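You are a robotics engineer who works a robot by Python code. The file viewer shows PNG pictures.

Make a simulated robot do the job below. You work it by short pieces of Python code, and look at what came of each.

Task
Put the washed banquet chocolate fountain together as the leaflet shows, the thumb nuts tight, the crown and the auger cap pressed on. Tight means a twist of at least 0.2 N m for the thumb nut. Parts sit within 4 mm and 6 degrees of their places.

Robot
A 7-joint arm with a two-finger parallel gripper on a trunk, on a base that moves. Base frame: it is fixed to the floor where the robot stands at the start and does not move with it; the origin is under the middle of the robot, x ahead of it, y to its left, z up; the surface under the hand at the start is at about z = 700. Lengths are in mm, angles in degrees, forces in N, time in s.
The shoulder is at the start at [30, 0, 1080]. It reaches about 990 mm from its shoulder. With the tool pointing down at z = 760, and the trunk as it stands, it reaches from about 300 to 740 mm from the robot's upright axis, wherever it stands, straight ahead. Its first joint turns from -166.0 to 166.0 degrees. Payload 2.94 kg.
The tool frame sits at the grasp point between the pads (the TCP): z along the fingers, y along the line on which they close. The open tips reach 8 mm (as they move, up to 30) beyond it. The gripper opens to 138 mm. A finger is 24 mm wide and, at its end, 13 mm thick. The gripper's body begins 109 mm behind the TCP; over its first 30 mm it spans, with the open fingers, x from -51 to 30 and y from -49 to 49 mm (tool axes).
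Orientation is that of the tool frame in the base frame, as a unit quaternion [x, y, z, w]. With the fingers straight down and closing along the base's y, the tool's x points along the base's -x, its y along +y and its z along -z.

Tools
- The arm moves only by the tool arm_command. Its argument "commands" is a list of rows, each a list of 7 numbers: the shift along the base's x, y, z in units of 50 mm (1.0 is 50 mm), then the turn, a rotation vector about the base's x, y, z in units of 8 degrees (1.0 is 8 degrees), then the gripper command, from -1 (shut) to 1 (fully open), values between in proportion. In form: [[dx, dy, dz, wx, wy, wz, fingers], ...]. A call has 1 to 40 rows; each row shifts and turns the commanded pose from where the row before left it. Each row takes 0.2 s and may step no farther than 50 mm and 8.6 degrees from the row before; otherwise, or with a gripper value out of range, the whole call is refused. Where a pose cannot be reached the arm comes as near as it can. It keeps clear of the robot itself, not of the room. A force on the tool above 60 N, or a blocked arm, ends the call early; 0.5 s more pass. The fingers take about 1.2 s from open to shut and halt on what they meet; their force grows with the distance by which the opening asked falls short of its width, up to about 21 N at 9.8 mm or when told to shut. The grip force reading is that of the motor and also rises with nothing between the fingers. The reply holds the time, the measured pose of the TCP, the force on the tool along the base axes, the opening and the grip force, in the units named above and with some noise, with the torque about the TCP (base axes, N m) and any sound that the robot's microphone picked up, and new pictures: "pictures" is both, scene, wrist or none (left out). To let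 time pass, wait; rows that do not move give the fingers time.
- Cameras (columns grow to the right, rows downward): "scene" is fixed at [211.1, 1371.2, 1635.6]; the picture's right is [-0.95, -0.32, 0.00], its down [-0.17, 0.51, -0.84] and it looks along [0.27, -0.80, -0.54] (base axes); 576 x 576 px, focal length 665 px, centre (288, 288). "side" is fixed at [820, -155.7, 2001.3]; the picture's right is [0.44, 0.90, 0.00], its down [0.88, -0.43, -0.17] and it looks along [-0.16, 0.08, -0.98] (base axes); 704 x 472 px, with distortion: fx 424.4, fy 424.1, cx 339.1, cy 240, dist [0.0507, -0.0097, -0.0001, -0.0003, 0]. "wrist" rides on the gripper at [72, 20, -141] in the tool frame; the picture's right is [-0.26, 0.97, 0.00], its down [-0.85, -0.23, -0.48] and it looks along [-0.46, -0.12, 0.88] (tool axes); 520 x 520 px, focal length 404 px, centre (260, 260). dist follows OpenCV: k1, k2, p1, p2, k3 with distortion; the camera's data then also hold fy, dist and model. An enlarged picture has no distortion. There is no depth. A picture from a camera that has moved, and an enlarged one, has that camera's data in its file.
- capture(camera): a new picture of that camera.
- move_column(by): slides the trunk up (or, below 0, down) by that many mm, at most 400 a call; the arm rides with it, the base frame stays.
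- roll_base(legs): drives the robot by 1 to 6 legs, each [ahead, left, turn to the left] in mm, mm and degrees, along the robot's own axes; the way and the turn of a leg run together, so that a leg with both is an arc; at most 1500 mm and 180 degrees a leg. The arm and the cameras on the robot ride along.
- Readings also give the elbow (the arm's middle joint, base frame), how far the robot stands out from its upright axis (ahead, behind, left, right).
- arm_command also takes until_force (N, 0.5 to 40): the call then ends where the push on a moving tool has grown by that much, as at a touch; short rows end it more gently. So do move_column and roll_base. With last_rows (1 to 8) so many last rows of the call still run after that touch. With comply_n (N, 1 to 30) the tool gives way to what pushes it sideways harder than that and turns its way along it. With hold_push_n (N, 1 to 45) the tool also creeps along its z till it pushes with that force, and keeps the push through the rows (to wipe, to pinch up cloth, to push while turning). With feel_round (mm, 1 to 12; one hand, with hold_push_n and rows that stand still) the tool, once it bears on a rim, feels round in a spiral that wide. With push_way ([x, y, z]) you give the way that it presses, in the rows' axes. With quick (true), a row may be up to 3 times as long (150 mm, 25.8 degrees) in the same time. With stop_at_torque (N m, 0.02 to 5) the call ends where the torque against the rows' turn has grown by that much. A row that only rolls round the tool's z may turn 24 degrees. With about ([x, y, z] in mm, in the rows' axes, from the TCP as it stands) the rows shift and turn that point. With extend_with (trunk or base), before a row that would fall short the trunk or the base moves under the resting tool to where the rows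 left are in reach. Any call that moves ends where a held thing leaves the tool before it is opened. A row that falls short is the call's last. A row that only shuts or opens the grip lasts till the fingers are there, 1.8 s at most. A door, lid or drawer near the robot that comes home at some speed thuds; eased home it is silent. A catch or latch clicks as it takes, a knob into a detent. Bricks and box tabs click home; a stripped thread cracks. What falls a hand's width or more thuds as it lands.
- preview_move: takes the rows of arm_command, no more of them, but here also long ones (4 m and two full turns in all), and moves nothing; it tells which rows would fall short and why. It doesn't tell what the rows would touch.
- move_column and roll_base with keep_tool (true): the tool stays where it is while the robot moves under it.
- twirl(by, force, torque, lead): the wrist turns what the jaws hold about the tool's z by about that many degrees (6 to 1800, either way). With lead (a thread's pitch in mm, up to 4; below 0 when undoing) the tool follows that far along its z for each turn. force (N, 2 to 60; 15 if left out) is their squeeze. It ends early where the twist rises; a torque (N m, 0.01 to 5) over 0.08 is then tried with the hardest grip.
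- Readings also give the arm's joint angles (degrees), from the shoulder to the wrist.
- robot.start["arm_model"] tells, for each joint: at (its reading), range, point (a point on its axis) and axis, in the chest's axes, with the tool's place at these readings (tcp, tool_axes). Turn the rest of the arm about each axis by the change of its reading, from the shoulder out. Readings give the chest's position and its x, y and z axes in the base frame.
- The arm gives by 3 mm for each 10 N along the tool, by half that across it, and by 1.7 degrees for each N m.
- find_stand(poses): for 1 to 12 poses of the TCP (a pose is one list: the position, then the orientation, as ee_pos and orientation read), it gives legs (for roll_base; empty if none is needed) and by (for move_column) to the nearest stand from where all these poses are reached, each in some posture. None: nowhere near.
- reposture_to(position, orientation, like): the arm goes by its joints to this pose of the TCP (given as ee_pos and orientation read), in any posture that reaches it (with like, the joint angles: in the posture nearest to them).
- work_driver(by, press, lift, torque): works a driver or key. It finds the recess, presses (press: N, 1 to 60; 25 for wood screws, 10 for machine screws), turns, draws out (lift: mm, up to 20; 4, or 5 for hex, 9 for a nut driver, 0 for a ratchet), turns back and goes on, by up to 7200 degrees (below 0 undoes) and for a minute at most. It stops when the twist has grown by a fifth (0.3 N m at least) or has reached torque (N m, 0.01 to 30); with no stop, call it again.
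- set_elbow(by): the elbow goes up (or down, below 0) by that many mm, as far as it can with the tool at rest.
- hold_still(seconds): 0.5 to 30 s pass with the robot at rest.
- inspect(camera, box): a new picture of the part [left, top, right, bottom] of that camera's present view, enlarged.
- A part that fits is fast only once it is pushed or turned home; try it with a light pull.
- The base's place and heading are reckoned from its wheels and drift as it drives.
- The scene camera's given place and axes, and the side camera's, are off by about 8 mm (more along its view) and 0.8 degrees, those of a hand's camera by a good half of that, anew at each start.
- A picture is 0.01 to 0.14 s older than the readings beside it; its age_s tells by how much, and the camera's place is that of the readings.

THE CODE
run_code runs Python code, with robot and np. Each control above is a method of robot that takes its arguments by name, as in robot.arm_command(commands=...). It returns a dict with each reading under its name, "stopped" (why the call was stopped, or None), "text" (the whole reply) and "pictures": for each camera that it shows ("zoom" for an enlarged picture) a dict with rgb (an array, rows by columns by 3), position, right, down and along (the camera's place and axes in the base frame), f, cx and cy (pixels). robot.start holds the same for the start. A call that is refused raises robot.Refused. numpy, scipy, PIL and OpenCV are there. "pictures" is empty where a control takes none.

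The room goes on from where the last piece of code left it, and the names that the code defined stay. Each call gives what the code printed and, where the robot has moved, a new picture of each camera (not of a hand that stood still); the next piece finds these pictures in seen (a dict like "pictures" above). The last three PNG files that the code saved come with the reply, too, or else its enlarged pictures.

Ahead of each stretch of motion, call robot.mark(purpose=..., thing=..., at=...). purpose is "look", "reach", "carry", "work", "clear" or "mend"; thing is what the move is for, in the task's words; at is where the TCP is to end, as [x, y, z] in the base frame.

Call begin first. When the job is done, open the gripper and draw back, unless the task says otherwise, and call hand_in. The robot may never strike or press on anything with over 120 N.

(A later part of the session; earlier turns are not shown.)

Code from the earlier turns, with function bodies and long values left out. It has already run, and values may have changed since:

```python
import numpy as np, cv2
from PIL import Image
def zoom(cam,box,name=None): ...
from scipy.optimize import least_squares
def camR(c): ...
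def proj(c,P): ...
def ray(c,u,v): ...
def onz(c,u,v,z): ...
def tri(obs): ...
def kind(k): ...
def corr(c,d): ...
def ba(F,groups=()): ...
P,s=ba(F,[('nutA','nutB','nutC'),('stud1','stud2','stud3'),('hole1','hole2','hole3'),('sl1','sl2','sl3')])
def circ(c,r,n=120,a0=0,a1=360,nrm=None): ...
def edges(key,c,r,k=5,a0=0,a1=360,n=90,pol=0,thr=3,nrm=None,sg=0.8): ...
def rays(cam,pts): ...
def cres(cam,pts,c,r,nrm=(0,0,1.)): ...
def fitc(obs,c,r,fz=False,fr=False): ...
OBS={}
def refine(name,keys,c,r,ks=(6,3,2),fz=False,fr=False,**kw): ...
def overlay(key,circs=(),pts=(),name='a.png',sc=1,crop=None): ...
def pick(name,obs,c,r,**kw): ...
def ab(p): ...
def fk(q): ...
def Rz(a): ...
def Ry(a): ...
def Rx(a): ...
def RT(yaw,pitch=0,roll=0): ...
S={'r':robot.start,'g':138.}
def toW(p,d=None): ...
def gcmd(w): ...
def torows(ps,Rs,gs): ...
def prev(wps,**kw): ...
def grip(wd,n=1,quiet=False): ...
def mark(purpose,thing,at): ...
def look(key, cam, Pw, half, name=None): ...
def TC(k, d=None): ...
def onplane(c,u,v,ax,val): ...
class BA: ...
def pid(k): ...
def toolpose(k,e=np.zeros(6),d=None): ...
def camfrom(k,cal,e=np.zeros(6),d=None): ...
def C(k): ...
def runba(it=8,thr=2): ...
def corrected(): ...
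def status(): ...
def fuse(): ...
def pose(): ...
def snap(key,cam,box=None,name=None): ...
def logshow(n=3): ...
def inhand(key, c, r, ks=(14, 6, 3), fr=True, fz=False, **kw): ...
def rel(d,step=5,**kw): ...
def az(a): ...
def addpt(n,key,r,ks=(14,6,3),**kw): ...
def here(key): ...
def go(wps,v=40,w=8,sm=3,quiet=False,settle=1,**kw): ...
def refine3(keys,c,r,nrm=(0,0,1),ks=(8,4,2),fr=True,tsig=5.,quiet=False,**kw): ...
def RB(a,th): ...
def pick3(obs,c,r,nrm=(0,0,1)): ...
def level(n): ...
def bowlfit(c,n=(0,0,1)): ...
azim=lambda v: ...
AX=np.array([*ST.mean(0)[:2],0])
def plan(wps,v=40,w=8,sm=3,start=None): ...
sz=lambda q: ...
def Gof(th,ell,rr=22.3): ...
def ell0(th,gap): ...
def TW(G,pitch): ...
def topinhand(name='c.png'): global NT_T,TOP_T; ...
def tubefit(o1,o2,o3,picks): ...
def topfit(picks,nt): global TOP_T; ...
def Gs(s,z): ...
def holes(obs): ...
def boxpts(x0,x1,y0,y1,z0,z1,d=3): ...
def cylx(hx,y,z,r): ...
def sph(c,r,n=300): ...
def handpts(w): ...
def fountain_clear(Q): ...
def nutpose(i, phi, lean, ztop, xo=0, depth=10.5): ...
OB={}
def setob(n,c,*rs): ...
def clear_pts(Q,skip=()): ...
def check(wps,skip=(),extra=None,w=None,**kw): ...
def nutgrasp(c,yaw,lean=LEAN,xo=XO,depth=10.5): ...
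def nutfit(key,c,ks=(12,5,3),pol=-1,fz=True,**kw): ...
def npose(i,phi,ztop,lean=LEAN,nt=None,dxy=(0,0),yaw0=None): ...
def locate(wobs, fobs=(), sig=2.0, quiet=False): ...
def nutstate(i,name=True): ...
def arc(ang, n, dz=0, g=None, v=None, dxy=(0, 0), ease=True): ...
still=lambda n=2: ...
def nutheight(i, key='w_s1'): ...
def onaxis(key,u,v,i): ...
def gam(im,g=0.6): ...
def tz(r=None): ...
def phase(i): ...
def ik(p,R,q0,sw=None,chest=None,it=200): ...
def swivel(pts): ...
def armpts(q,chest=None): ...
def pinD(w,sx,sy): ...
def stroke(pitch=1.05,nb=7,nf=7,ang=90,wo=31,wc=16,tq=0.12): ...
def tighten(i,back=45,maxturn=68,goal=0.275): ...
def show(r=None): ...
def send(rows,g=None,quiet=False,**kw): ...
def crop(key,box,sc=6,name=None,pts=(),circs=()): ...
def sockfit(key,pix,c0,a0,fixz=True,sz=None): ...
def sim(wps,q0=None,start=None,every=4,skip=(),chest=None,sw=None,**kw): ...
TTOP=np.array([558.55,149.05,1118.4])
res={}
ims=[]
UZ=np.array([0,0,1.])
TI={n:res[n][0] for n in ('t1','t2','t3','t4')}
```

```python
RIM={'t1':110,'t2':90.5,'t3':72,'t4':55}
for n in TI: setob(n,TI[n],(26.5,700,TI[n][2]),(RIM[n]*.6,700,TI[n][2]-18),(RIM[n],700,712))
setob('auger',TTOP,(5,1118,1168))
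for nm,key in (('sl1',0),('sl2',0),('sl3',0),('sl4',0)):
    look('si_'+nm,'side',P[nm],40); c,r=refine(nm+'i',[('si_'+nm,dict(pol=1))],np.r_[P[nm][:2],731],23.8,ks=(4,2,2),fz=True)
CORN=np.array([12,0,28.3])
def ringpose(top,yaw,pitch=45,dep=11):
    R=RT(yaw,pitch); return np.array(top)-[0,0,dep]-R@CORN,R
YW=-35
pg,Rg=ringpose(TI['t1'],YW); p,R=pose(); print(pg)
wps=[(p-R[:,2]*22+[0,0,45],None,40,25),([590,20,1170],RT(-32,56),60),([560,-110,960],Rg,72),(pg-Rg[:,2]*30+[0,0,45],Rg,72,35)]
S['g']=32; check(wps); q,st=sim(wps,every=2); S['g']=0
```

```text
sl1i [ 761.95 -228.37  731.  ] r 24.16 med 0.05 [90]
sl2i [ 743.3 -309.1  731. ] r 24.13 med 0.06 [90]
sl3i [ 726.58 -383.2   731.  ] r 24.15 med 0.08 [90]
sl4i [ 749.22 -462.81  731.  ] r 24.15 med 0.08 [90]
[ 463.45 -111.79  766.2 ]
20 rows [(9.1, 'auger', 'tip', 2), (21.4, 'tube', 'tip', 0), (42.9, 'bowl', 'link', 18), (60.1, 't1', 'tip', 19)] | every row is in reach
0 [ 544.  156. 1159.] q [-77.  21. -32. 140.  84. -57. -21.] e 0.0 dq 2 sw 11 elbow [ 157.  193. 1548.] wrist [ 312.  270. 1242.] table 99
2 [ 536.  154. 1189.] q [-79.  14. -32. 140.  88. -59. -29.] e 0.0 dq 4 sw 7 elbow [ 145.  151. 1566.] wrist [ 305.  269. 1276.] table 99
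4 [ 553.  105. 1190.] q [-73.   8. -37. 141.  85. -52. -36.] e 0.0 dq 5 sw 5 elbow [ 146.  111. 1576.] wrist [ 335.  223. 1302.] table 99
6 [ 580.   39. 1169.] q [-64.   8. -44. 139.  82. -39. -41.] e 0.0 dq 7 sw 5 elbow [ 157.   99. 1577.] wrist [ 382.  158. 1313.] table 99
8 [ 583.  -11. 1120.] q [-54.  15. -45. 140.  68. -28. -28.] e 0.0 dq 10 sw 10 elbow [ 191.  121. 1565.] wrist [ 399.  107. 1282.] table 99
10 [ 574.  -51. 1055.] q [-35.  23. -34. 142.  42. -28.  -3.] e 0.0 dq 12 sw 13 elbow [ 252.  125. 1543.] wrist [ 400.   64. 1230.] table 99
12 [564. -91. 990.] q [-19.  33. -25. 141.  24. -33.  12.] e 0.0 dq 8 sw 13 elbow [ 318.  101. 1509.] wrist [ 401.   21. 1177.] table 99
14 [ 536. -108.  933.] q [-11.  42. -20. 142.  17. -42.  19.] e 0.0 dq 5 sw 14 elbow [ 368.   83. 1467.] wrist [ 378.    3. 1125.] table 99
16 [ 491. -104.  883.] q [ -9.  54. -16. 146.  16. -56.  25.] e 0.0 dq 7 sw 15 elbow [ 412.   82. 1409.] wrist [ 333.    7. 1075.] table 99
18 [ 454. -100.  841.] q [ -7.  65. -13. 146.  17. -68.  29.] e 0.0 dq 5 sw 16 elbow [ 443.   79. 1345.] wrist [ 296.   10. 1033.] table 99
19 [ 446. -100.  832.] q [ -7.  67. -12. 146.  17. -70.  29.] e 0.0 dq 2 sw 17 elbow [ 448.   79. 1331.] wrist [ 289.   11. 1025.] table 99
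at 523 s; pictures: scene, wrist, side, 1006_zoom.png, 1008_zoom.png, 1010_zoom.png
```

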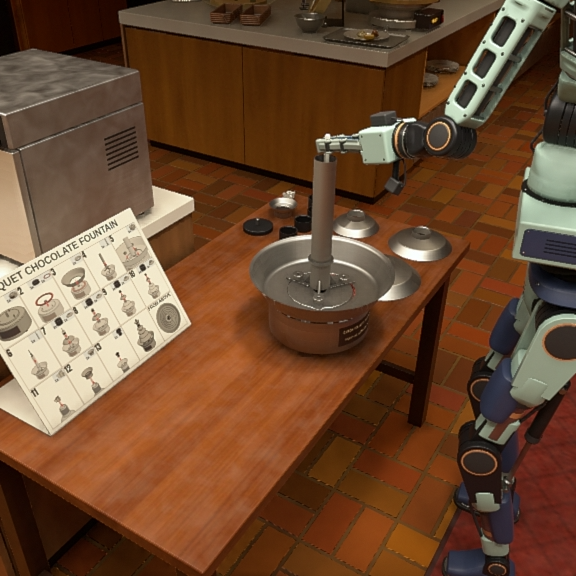

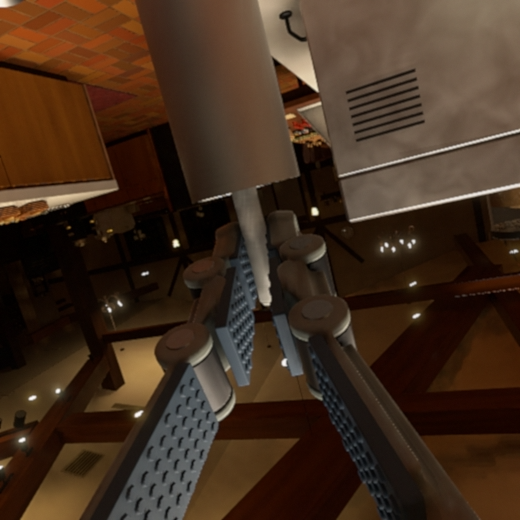

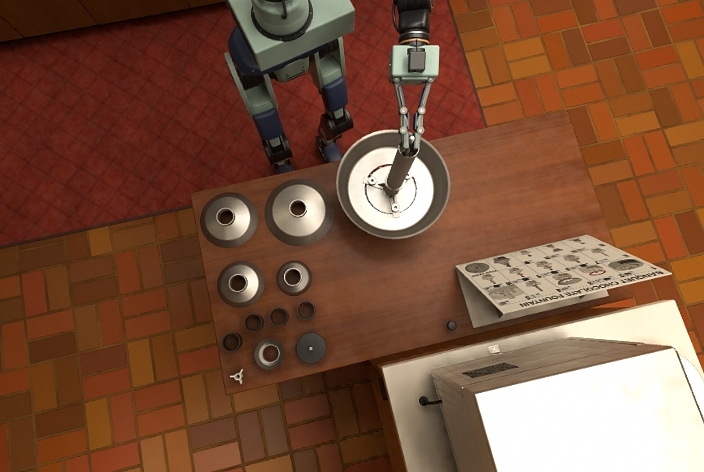

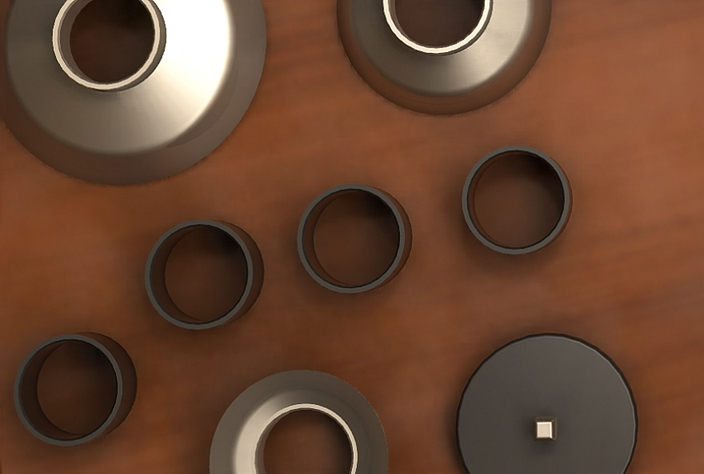

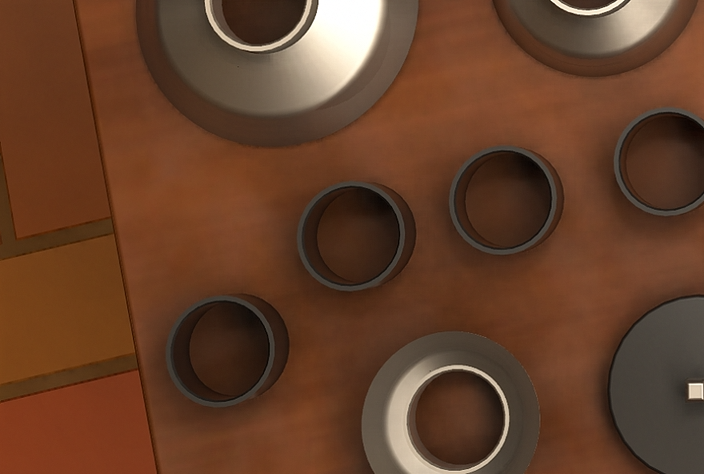

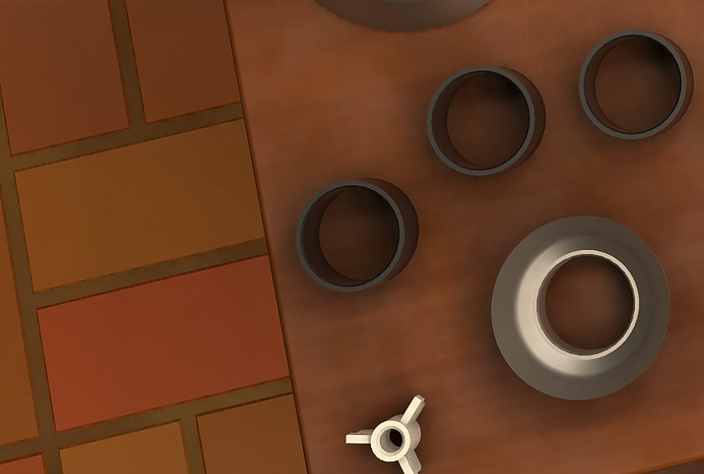

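```python
SL={n:OBS[n+'i']['c'].copy() for n in ('sl1','sl2','sl3','sl4')}
for n in SL: setob(n,SL[n],(26.6,700,731))
pg,Rg=ringpose(TI['t1'],-58)
wps=[(p-R[:,2]*10+[0,0,62],None,40,25),([600,20,1190],RT(-38,58),60),([570,-120,960],Rg,72),(pg-Rg[:,2]*15+[0,0,45],Rg,72,35)]
S['g']=32; check(wps); q,st=sim(wps,every=2); check(wps+[(pg,Rg,72,10)],skip=('t1',)); S['g']=0
```

```text
21 rows [(5.4, 'bowl', 'cam', 20), (14.6, 'auger', 'tip', 0), (22.0, 'tube', 'tip', 0), (48.6, 't1', 'tip', 20)] | every row is in reach
0 [ 546.  155. 1160.] q [-77.  21. -32. 140.  84. -57. -21.] e 0.0 dq 2 sw 11 elbow [ 158.  193. 1548.] wrist [ 314.  269. 1242.] table 99
2 [ 542.  154. 1197.] q [-78.  13. -33. 139.  87. -60. -30.] e 0.0 dq 5 sw 7 elbow [ 145.  149. 1567.] wrist [ 311.  269. 1281.] table 99
4 [ 558.  114. 1208.] q [-74.   8. -36. 138.  89. -56. -38.] e 0.0 dq 4 sw 5 elbow [ 145.  114. 1575.] wrist [ 340.  240. 1311.] table 99
6 [ 587.   46. 1192.] q [-66.   9. -42. 134.  91. -44. -46.] e 0.0 dq 6 sw 6 elbow [ 159.  108. 1575.] wrist [ 394.  185. 1325.] table 99
8 [ 595.   -5. 1148.] q [-58.  16. -44. 133.  92. -34. -44.] e 0.0 dq 5 sw 11 elbow [ 190.  135. 1562.] wrist [ 426.  143. 1302.] table 99
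10 [ 586.  -45. 1083.] q [-50.  27. -43. 134.  86. -26. -30.] e 0.0 dq 7 sw 18 elbow [ 240.  169. 1534.] wrist [ 440.  111. 1250.] table 99
12 [ 577.  -85. 1017.] q [-40.  36. -39. 132.  76. -21. -14.] e 0.0 dq 8 sw 22 elbow [ 299.  178. 1497.] wrist [ 454.   76. 1198.] auger 98
14 [ 561. -113.  955.] q [-29.  44. -31. 130.  64. -22.   1.] e 0.0 dq 8 sw 21 elbow [ 349.  160. 1462.] wrist [ 456.   50. 1146.] tube 89
16 [ 523. -111.  901.] q [-23.  50. -22. 134.  54. -31.  16.] e 0.0 dq 7 sw 18 elbow [ 383.  147. 1429.] wrist [ 421.   52. 1093.] tube 96
18 [ 482. -104.  848.] q [-20.  59. -15. 136.  48. -41.  27.] e 0.0 dq 5 sw 16 elbow [ 414.  147. 1379.] wrist [ 380.   60. 1040.] table 99
20 [ 461. -100.  822.] q [-19.  64. -13. 136.  47. -45.  32.] e 0.0 dq 2 sw 15 elbow [ 427.  149. 1348.] wrist [ 359.   63. 1014.] table 99
26 rows [(2.0, 'bowl', 'cam', 19), (14.6, 'auger', 'tip', 0), (22.2, 'tube', 'tip', 0), (40.2, 'table', 'tip', 25)] | every row is in reach
at 523 s; pictures: scene, wrist, side
```

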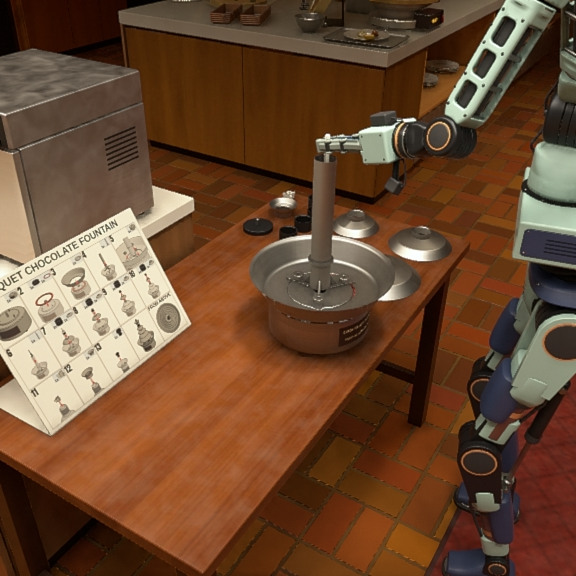

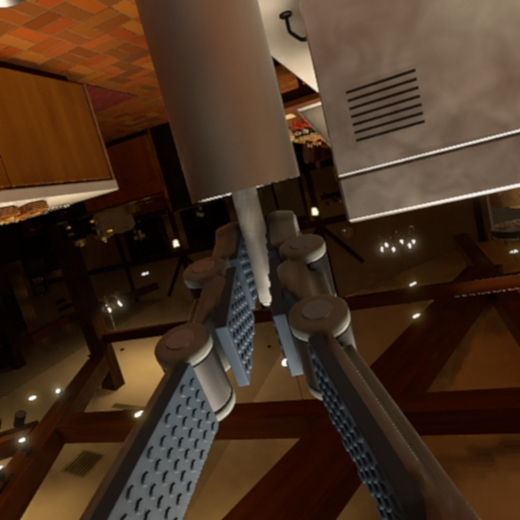

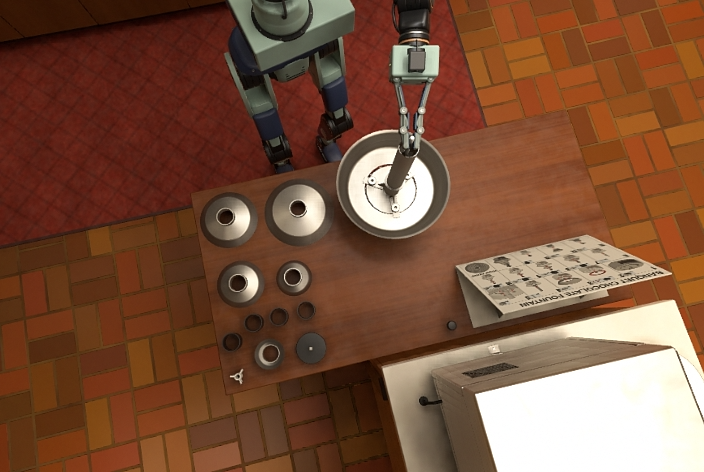

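```python
S['g']=32
for yw in (-45,-40,5):
    pg,Rg=ringpose(TI['t1'],yw)
    wps=[(p-R[:,2]*10+[0,0,62],None,40,25),([610,10,1190],RT(-26+(yw+26)*.4,58),60),([580,-140,960],Rg,72),(pg+[0,0,50],Rg,72,35)]
    print(yw); check(wps+[(pg,Rg,72,10)],skip=('t1',)); q,st=sim(wps+[(pg,Rg,72,10)],every=4)
S['g']=0
```

```text
-45
27 rows [(14.6, 'auger', 'tip', 0), (21.9, 'tube', 'tip', 0), (38.7, 'bowl', 'cam', 19), (40.2, 'table', 'tip', 26)] | every row is in reach
0 [ 546.  155. 1160.] q [-77.  21. -32. 140.  84. -57. -21.] e 0.0 dq 2 sw 11 elbow [ 158.  193. 1548.] wrist [ 314.  269. 1242.] table 99
4 [ 559.  115. 1209.] q [-74.   8. -36. 139.  86. -55. -37.] e 0.0 dq 4 sw 5 elbow [ 144.  110. 1576.] wrist [ 337.  235. 1310.] table 99
8 [ 606.   -9. 1160.] q [-57.  13. -47. 135.  81. -31. -41.] e 0.0 dq 6 sw 10 elbow [ 181.  117. 1569.] wrist [ 420.  121. 1310.] table 99
12 [ 589.  -93. 1032.] q [-29.  30. -32. 136.  46. -26.  -2.] e 0.0 dq 8 sw 15 elbow [ 292.  126. 1521.] wrist [ 435.   42. 1210.] table 99
16 [ 544. -131.  915.] q [-11.  46. -18. 136.  30. -38.  17.] e 0.0 dq 5 sw 14 elbow [ 384.   85. 1449.] wrist [ 408.    5. 1107.] table 99
20 [ 470. -112.  819.] q [ -9.  66. -11. 139.  29. -58.  29.] e 0.0 dq 4 sw 13 elbow [ 444.   89. 1339.] wrist [ 334.   24. 1011.] table 99
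24 [ 465. -110.  776.] q [ -8.  74.  -9. 134.  29. -61.  31.] e 0.0 dq 2 sw 14 elbow [ 457.   89. 1289.] wrist [329.  26. 968.] table 99
26 [ 465. -110.  766.] q [ -8.  76.  -9. 133.  30. -61.  31.] e 0.0 dq 1 sw 14 elbow [ 459.   89. 1279.] wrist [329.  26. 959.] auger 96
-40
27 rows [(14.6, 'auger', 'tip', 0), (21.9, 'tube', 'tip', 0), (40.2, 'table', 'tip', 26), (41.2, 'bowl', 'link', 19)] | every row is in reach
0 [ 546.  155. 1160.] q [-77.  21. -32. 140.  84. -57. -21.] e 0.0 dq 2 sw 11 elbow [ 158.  193. 1548.] wrist [ 314.  269. 1242.] table 99
4 [ 559.  115. 1209.] q [-74.   7. -37. 139.  85. -55. -37.] e 0.0 dq 4 sw 4 elbow [ 143.  108. 1577.] wrist [ 336.  233. 1310.] table 99
8 [ 606.   -9. 1160.] q [-57.  12. -47. 136.  75. -29. -39.] e 0.0 dq 6 sw 9 elbow [ 178.  111. 1571.] wrist [ 415.  113. 1310.] table 99
12 [ 589.  -93. 1032.] q [-25.  29. -30. 137.  36. -27.   2.] e 0.0 dq 8 sw 14 elbow [ 291.  112. 1525.] wrist [ 426.   31. 1210.] table 99
16 [ 543. -131.  915.] q [ -8.  46. -18. 138.  21. -41.  18.] e 0.0 dq 6 sw 14 elbow [ 385.   72. 1450.] wrist [ 396.   -7. 1107.] table 99
20 [ 470. -112.  819.] q [ -6.  67. -11. 140.  22. -63.  28.] e 0.0 dq 4 sw 14 elbow [ 447.   74. 1334.] wrist [ 322.   11. 1011.] table 99
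24 [ 464. -111.  776.] q [ -6.  75. -10. 135.  23. -66.  29.] e 0.0 dq 2 sw 15 elbow [ 460.   73. 1284.] wrist [317.  13. 968.] table 99
26 [ 464. -111.  766.] q [ -6.  77. -10. 134.  23. -66.  30.] e 0.0 dq 1 sw 15 elbow [ 461.   73. 1273.] wrist [317.  13. 959.] auger 97
5
27 rows [(14.6, 'auger', 'tip', 0), (21.9, 'tube', 'tip', 0), (40.2, 'table', 'tip', 26), (67.3, 'bowl', 'link', 18)] | every row is in reach
0 [ 546.  155. 1160.] q [-77.  21. -32. 140.  84. -57. -21.] e 0.0 dq 2 sw 11 elbow [ 158.  193. 1548.] wrist [ 314.  269. 1242.] table 99
4 [ 559.  115. 1209.] q [-74.   4. -37. 143.  78. -53. -36.] e 0.0 dq 6 sw 3 elbow [ 139.   88. 1580.] wrist [ 326.  212. 1310.] table 99
8 [ 606.   -9. 1160.] q [-46.   5. -49. 143.  13. -22.  -5.] e 0.0 dq 28 sw 4 elbow [ 160.   64. 1580.] wrist [ 384.   35. 1310.] table 99
12 [ 589.  -93. 1032.] q [ -7.  29. -35. 140. -43. -45.  30.] e 0.0 dq 7 sw 16 elbow [ 305.   49. 1524.] wrist [ 384.  -89. 1210.] table 99
16 [ 543. -133.  915.] q [ 11.  49. -28. 135. -47. -60.  19.] e 0.0 dq 6 sw 22 elbow [ 389.  -28. 1434.] wrist [ 351. -150. 1107.] table 99
20 [ 467. -120.  819.] q [ 30.  66. -14. 136. -40. -69.  -5.] e 0.0 dq 4 sw 16 elbow [ 396. -134. 1341.] wrist [ 276. -137. 1011.] table 99
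24 [ 461. -119.  776.] q [ 32.  73. -12. 132. -38. -71.  -8.] e 0.0 dq 2 sw 16 elbow [ 401. -151. 1294.] wrist [ 270. -136.  968.] table 99
26 [ 461. -119.  766.] q [ 32.  75. -11. 130. -38. -71.  -9.] e 0.0 dq 1 sw 16 elbow [ 402. -152. 1284.] wrist [ 270. -136.  959.] table 99
at 523 s; pictures: scene, wrist, side
```

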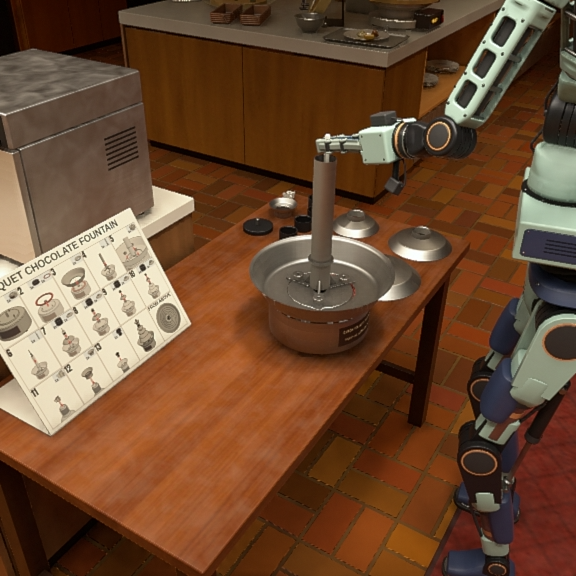

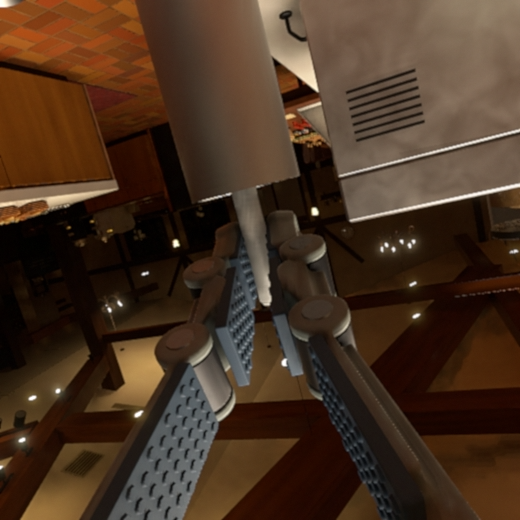

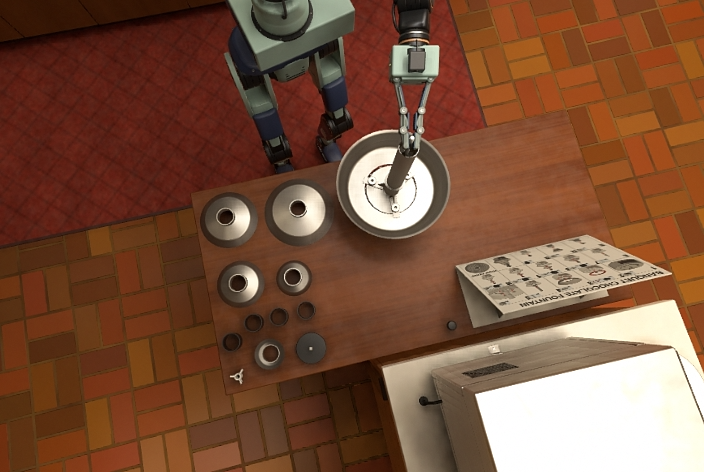

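```python
YW=-42; pg,Rg=ringpose(TI['t1'],YW)
wps=[(p-R[:,2]*10+[0,0,62],None,40,25),([610,10,1190],RT(-32,58),60),([580,-140,960],Rg,72),(pg+[0,0,55],Rg,72,35),(pg+[0,0,22],Rg,72,20)]
mark('clear','auger',wps[0][0]); grip(32,quiet=True)
mark('reach','biggest tier',pg); r=go(wps)
look('w_t1','wrist',TI['t1'],55); overlay('w_t1',[(TI['t1'],26.5),(TI['t1']-[0,0,13],26.5)],[],'a.png')
look('sc_au3','scene',TTOP+[0,0,25],50,'b.png'); look('si_au3','side',TTOP+[0,0,25],50,'c.png')
```

```text
t 528.5 tcp [ 464.44 -110.47  788.47] z [0.527, -0.474, -0.705] yaw -41.9 F [-0.6, -0.7, 0.3]  T [-0.01, -0.02, 0.02] w 72.7 gf 0.0 q [-8.0, 72.8, -10.9, 136.7, 25.2, -63.3, 31.1]
at 529 s; pictures: scene, wrist, side, a.png, b.png, c.png
```

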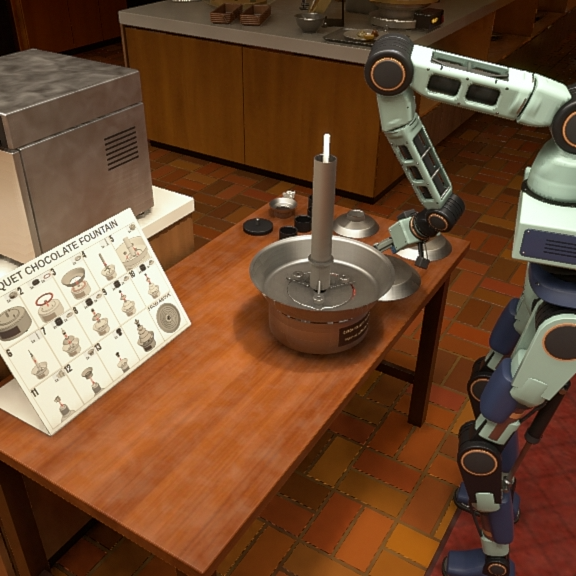

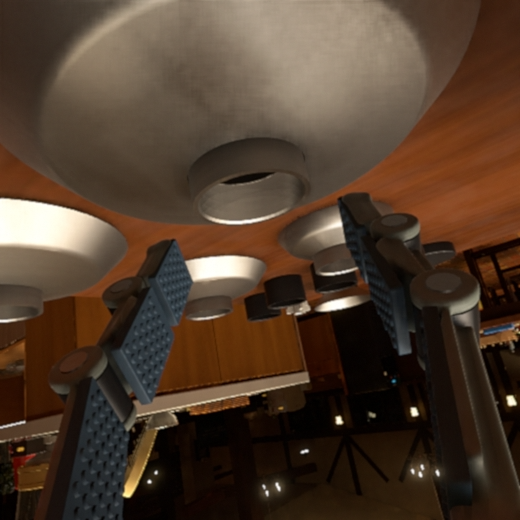

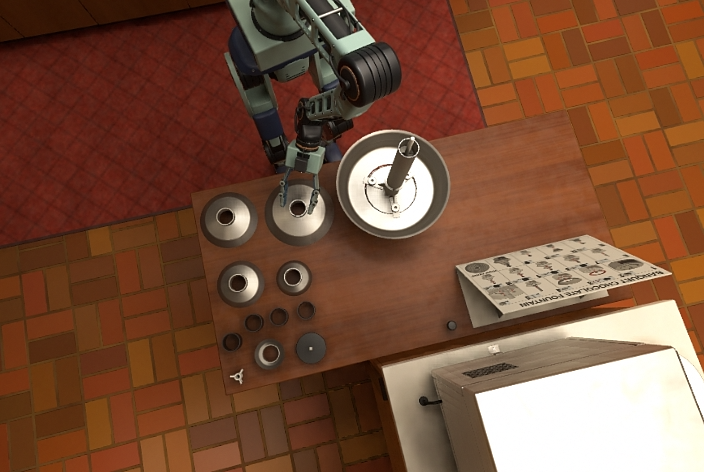

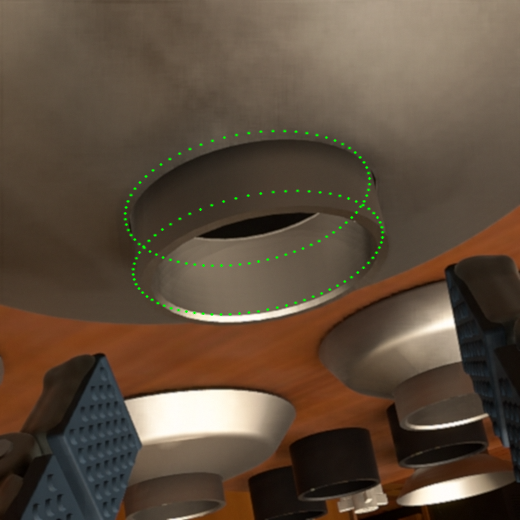

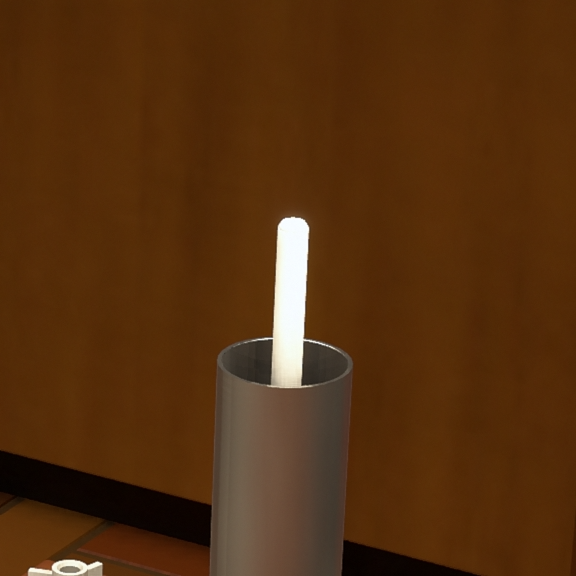

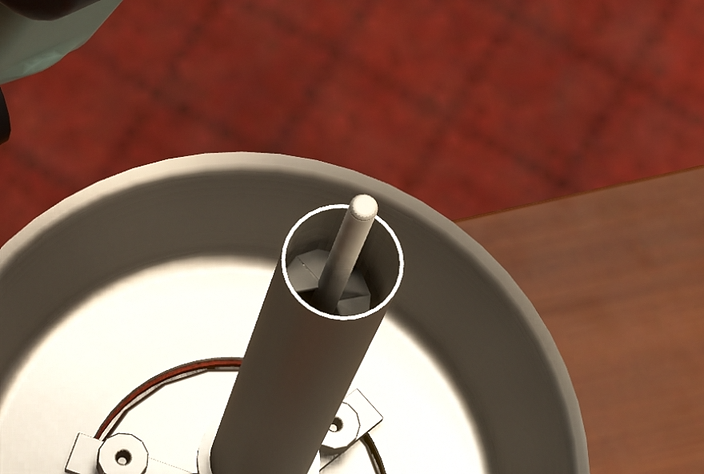

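```python
def wring(key,c,h=13,r=26.5,ks=(12,6,3),prior=3.,quiet=False,low=True):
    cam=C(key); a=azim(np.array(c)-cam['position']); c0=np.array(c,float); c=c0.copy()
    for k in ks:
        E=[(edges(key,c,r,k=k,a0=a-85,a1=a+85,n=60),0)]
        if low: E.append((edges(key,c-[0,0,h],r,k=k,a0=a+100,a1=a+260,n=60),h))
        f=lambda x:np.concatenate([cres(cam,e,x-[0,0,d],r,UZ) for e,d in E if len(e)]+[(x-c0)/prior])
        s=least_squares(f,c,loss='cauchy',f_scale=.7); c=s.x
    if not quiet: print('ring',c,'shift',c-c0,'med %.2f'%np.median(abs(s.fun)),[len(e) for e,_ in E])
    return c
cw=wring('w_t1',TI['t1']+[0,0,1.5]); overlay('w_t1',[(cw,26.5),(cw-[0,0,13],26.5),(cw-[0,0,21],23)],[],'a.png',sc=2,crop=(100,100,420,360))
AT,res_=tri([(C('sc_au3'),293.5,222),(C('si_au3'),364.5,206.5)]); print('auger top',AT,res_)
```

```text
ring [ 473.16 -117.26  751.21] shift [0.26 1.14 1.01] med 0.29 [39, 57]
auger top [ 557.92  148.92 1166.73] [0.1 0.1]
at 529 s; pictures: a.png
```

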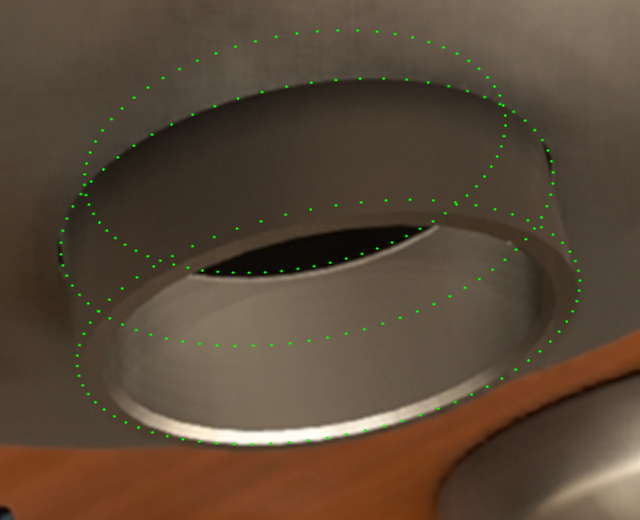

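```python
p,R=pose(); pg2=cw-[0,0,11]-R@CORN
r=go([(pg2,None,64,6)],sm=1,until_force=4); grip(38)
PG=pose(); look('w_t1b','wrist',cw,55); c2=wring('w_t1b',cw,ks=(8,4,3)); RC=PG[1].T@(c2-PG[0]); print('collar top in tool',RC, 'corner depth',c2-(PG[0]+PG[1]@CORN))
overlay('w_t1b',[(c2,26.5),(c2-[0,0,13],26.5)],[],'a.png');
```

```text
t 529.7 tcp [ 463.99 -109.07  768.62] z [0.527, -0.475, -0.705] yaw -41.9 F [0.1, -0.3, 0.1]  T [0.01, 0.03, -0.01] w 64.6 gf 0.0 q [-7.8, 76.2, -10.2, 134.1, 25.8, -64.0, 31.4]
t 530.5 tcp [ 464.07 -109.02  768.69] z [0.527, -0.474, -0.705] yaw -41.9 F [0.7, 0.0, 0.3] [0.27, -0.13, 0.23] T [-0.05, 0.04, -0.01] w 52.7 gf 21.1 q [-7.8, 76.2, -10.2, 134.1, 25.8, -64.0, 31.4]
ring [ 472.22 -115.96  751.43] shift [-0.94  1.3   0.22] med 0.19 [54, 49]
collar top in tool [ 4.7   0.29 19.75] corner depth [-0.48  0.84 11.2 ]
at 531 s; pictures: scene, wrist, side, a.png
```

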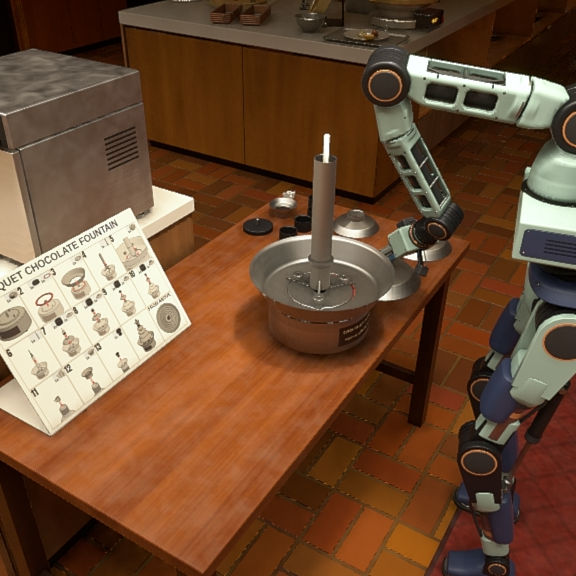

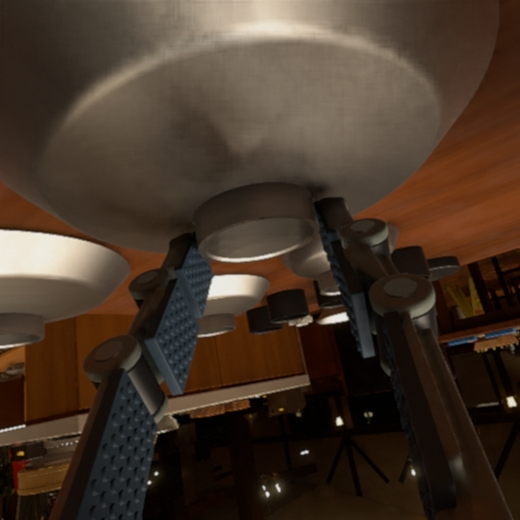

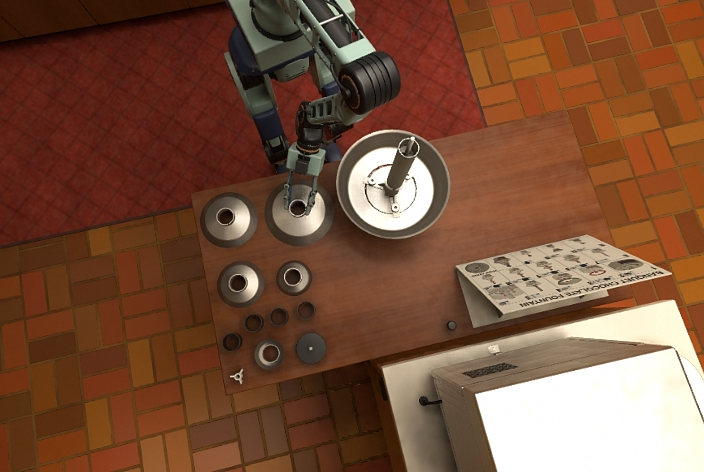

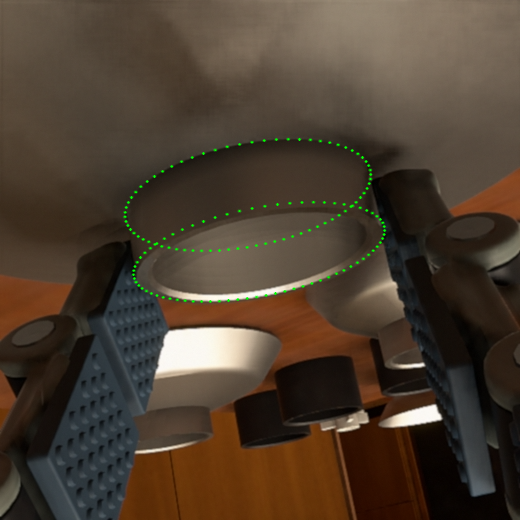

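```python
def heldring(RC,R,rim,h,n=24):
    pts=[np.array(RC)+R.T@(r*az(a)-[0,0,d]) for a in np.arange(0,360,360/n) for r,d in ((26.5,0),(26.5,13),(rim*.7,h*.65),(rim,h))]
    return np.repeat(np.array(pts),2,0)
del OB['t1']; HR=heldring(RC,PG[1],110,49)
mark('carry','biggest tier',np.r_[AX[:2],911]-PG[1]@RC)
p,R=pose(); go([(p+[0,-1,20],None,None,7),(p+[4,-8,60],None,None,14)],settle=2)
p,R=pose(); look('w_t1c','wrist',p+R@RC,55); c3=wring('w_t1c',p+R@RC,ks=(8,4,3)); print(R.T@(c3-p)); overlay('w_t1c',[(c3,26.5),(c3-[0,0,13],26.5)],[],'a.png')
top=lambda c:np.array(c)-R@RC
wps=[(top([540,-150,930]),None,None,22),(top([600,-130,1150]),None,None,28),(top([590,-40,1240]),None,None,28),(top([560,130,1240]),None,None,28),(top([558.5,149,1225]),None,None,14),(top(TTOP+[0,0,22+7]),None,None,14)]
check(wps,extra=HR,w=53,sm=4); q,st=sim(wps,sm=4); q,st=sim([(top(np.r_[AX[:2],911]),None)],q0=q,start=st,every=2)
```

```text
t 532.6 tcp [ 468.1  -117.24  828.52] z [0.524, -0.472, -0.709] yaw -41.9 F [-0.2, 0.5, -3.5] [0.11, 0.11, -3.67] T [0.03, 0.01, 0.01] w 52.7 gf 21.1 q [-7.6, 65.0, -12.9, 141.3, 22.8, -60.3, 29.7]
ring [ 476.78 -124.52  810.85] shift [ 0.63 -0.4  -0.35] med 0.29 [54, 47]
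[ 4.43  0.42 20.51]
36 rows [(16.8, 'tube', 'held', 35), (21.2, 'auger', 'tip', 35), (27.9, 'bowl', 'held', 6), (57.7, 't2', 'held', 0)] | every row is in reach
0 [ 471. -118.  833.] q [ -8.  64. -13. 141.  23. -59.  29.] e 0.0 dq 1 sw 16 elbow [ 440.   82. 1352.] wrist [ 328.   10. 1026.] table 99
4 [ 503. -131.  894.] q [ -8.  50. -18. 142.  21. -48.  24.] e 0.0 dq 4 sw 15 elbow [ 401.   76. 1427.] wrist [ 361.   -3. 1087.] table 99
8 [ 540. -140.  978.] q [-13.  34. -25. 141.  24. -31.  14.] e 0.0 dq 5 sw 14 elbow [ 330.   82. 1503.] wrist [ 397.  -11. 1171.] table 99
12 [ 569. -131. 1083.] q [-40.  22. -53. 136.  45. -11. -10.] e 0.0 dq 11 sw 18 elbow [ 242.  123. 1548.] wrist [ 427.   -2. 1276.] table 99
16 [ 589. -104. 1182.] q [-47.   6. -52. 128. 117. -24. -88.] e 0.0 dq 6 sw 5 elbow [ 163.   67. 1579.] wrist [ 446.   24. 1375.] table 99
20 [ 580.  -25. 1249.] q [-55.  -4. -43. 122. 123. -46. -91.] e 0.0 dq 4 sw -3 elbow [ 124.   30. 1584.] wrist [ 438.  103. 1442.] table 99
24 [ 562.   80. 1257.] q [-63.  -1. -35. 119. 127. -57. -82.] e 0.0 dq 2 sw -1 elbow [ 132.   55. 1583.] wrist [ 419.  209. 1450.] table 99
28 [ 551.  151. 1238.] q [-67.   6. -31. 115. 131. -60. -76.] e 0.0 dq 1 sw 3 elbow [ 146.   97. 1578.] wrist [ 408.  280. 1431.] table 99
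32 [ 550.  156. 1185.] q [-67.  11. -31. 119. 130. -53. -69.] e 0.0 dq 2 sw 6 elbow [ 160.  126. 1571.] wrist [ 408.  284. 1378.] table 99
35 [ 550.  156. 1165.] q [-66.  13. -31. 121. 129. -50. -67.] e 0.0 dq 0 sw 7 elbow [ 165.  139. 1567.] wrist [ 408.  284. 1358.] table 99
0 [ 550.  156. 1152.] q [-66.  15. -31. 122. 128. -49. -65.] e 0.0 dq 2 sw 8 elbow [ 169.  147. 1563.] wrist [ 408.  284. 1344.] table 99
2 [ 550.  156. 1086.] q [-66.  24. -32. 125. 125. -40. -55.] e 0.0 dq 6 sw 12 elbow [ 191.  194. 1541.] wrist [ 408.  284. 1279.] table 99
4 [ 550.  156. 1007.] q [-67.  37. -33. 125. 120. -30. -43.] e 0.0 dq 7 sw 19 elbow [ 216.  256. 1494.] wrist [ 407.  284. 1200.] table 99
6 [550. 156. 941.] q [-68.  49. -33. 123. 115. -23. -31.] e 0.0 dq 5 sw 25 elbow [ 232.  304. 1439.] wrist [ 407.  284. 1134.] table 99
7 [550. 156. 928.] q [-68.  51. -33. 123. 114. -21. -28.] e 0.0 dq 3 sw 26 elbow [ 234.  314. 1426.] wrist [ 407.  284. 1121.] table 99
at 533 s; pictures: scene, wrist, side, a.png
```

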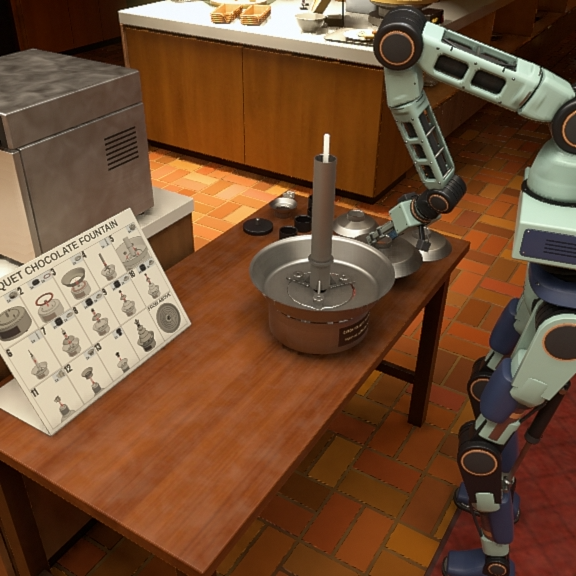

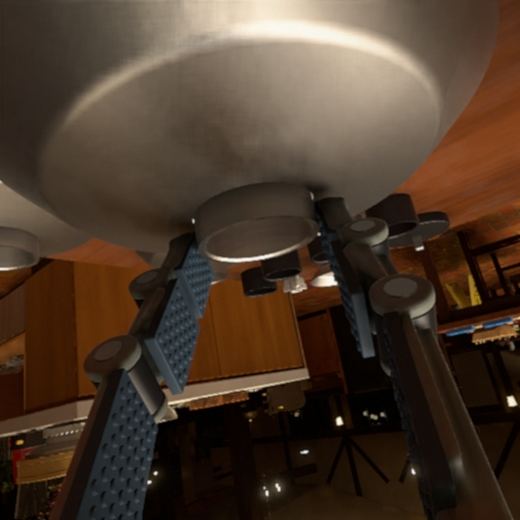

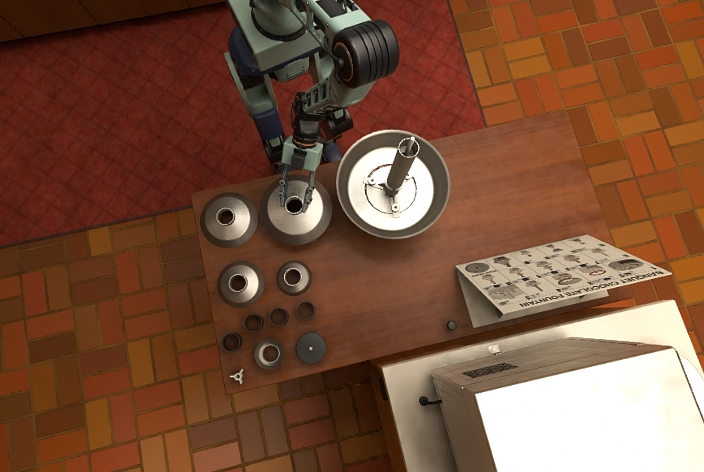

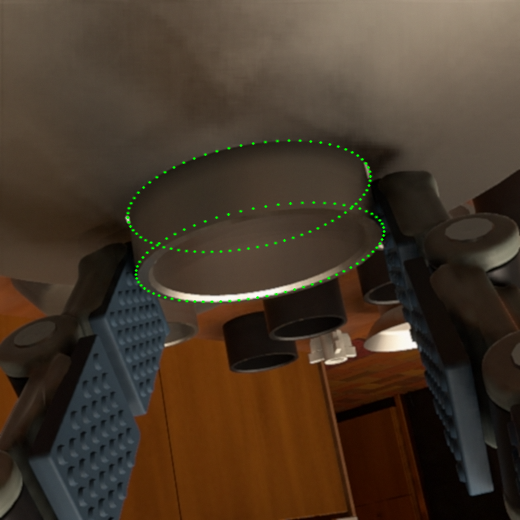

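```python
RC=R.T@(c3-p); Rc=Rz(-10)@Rg; tp=lambda c,Rr:np.array(c)-Rr@RC
wps=[(tp([550,-160,930],Rg),Rg,None,22),(tp([605,-160,1020],Rc),Rc,None,22),(tp([610,-130,1170],Rc),Rc,None,19),(tp([595,-40,1240],Rc),Rc,None,26),(tp([560,130,1240],Rg),Rg,None,26),(tp([558.5,149,1225],Rg),Rg,None,14),(tp(TTOP+[0,0,22+7],Rg),Rg,None,14)]
check(wps,extra=HR,w=53,sm=4); q,st=sim(wps,sm=4)
```

```text
41 rows [(17.1, 'tube', 'held', 40), (20.7, 'auger', 'held', 37), (33.7, 'bowl', 'held', 5), (57.5, 't2', 'held', 0)] | every row is in reach
0 [ 471. -119.  833.] q [ -8.  64. -13. 141.  23. -59.  29.] e 0.0 dq 1 sw 16 elbow [ 441.   81. 1351.] wrist [ 328.   10. 1026.] table 99
4 [ 507. -136.  892.] q [ -8.  51. -18. 142.  20. -48.  24.] e 0.0 dq 4 sw 16 elbow [ 404.   73. 1424.] wrist [ 364.   -8. 1084.] table 99
8 [ 552. -152.  964.] q [-12.  38. -25. 137.  25. -31.  15.] e 0.0 dq 5 sw 16 elbow [ 348.   83. 1487.] wrist [ 414.  -18. 1157.] table 99
12 [ 592. -149. 1039.] q [-37.  37. -51. 129.  47.  -8.   4.] e 0.0 dq 8 sw 28 elbow [ 309.  164. 1496.] wrist [ 471.    0. 1231.] table 99
16 [ 600. -136. 1113.] q [-56.  42. -75. 125.  44.  10.   8.] e 0.0 dq 5 sw 41 elbow [ 269.  228. 1487.] wrist [ 482.   15. 1305.] table 99
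20 [ 601. -114. 1185.] q [-67.  44. -91. 121.  37.  24.  14.] e 0.0 dq 4 sw 48 elbow [ 231.  260. 1483.] wrist [ 482.   38. 1378.] table 99
24 [ 589.  -40. 1246.] q [ -81.   50. -104.  117.   34.   39.   21.] e 0.0 dq 3 sw 59 elbow [ 178.  307. 1460.] wrist [ 469.  110. 1438.] table 99
28 [ 569.   57. 1258.] q [ -94.   56. -109.  117.   33.   47.   26.] e 0.0 dq 3 sw 67 elbow [ 114.  337. 1435.] wrist [ 437.  197. 1450.] table 99
32 [ 551.  142. 1248.] q [-103.   61. -108.  115.   34.   52.   31.] e 0.0 dq 1 sw 73 elbow [  68.  352. 1408.] wrist [ 409.  272. 1441.] table 99
36 [ 550.  156. 1200.] q [-103.   64. -103.  118.   38.   48.   34.] e 0.0 dq 2 sw 73 elbow [  64.  363. 1388.] wrist [ 407.  285. 1392.] table 99
40 [ 550.  156. 1165.] q [-103.   65.  -98.  121.   41.   44.   34.] e 0.0 dq 0 sw 72 elbow [  66.  368. 1378.] wrist [ 407.  285. 1357.] table 99
at 533 s; pictures: scene, wrist, side
```

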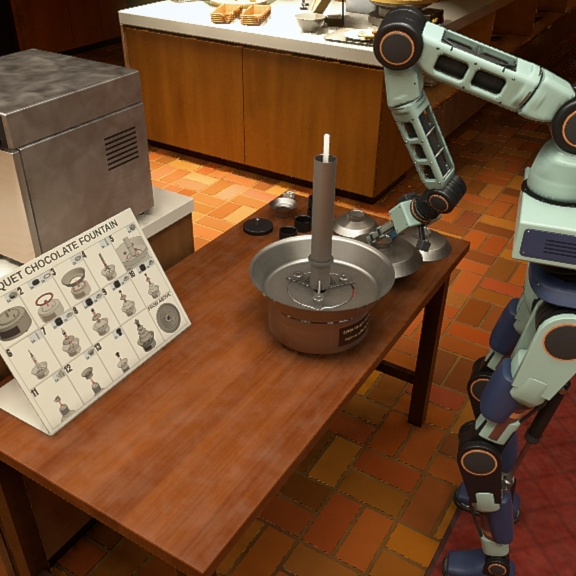

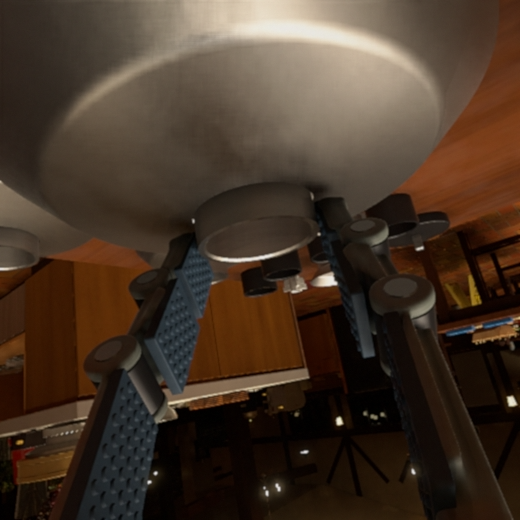

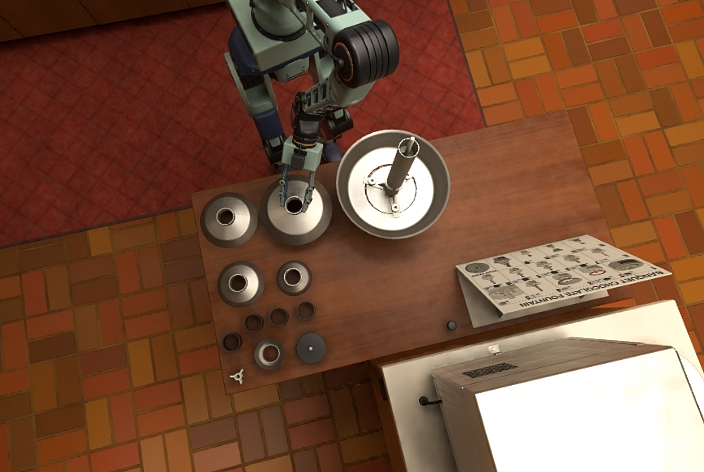

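```python
r=go(wps[:-1],sm=4,settle=2)
p,R=pose(); look('w_t1d','wrist',p+R@RC,55); c3=wring('w_t1d',p+R@RC,ks=(8,4,3)); print(R.T@(c3-p)); overlay('w_t1d',[(c3,26.5),(c3-[0,0,13],26.5)],[],'a.png');
```

```text
t 540.4 tcp [ 549.61  157.04 1241.58] z [0.527, -0.472, -0.707] yaw -42.0 F [-0.7, 0.0, -3.8] [-0.41, 0.19, -3.33] T [0.05, 0.03, -0.03] w 52.7 gf 20.8 q [-102.1, 65.9, -109.6, 115.0, 40.1, 55.0, 28.6]
ring [ 557.75  150.26 1224.3 ] shift [-0.62  0.5   0.35] med 0.16 [53, 53]
[ 4.74  0.38 19.7 ]
at 540 s; pictures: scene, wrist, side, a.png
```

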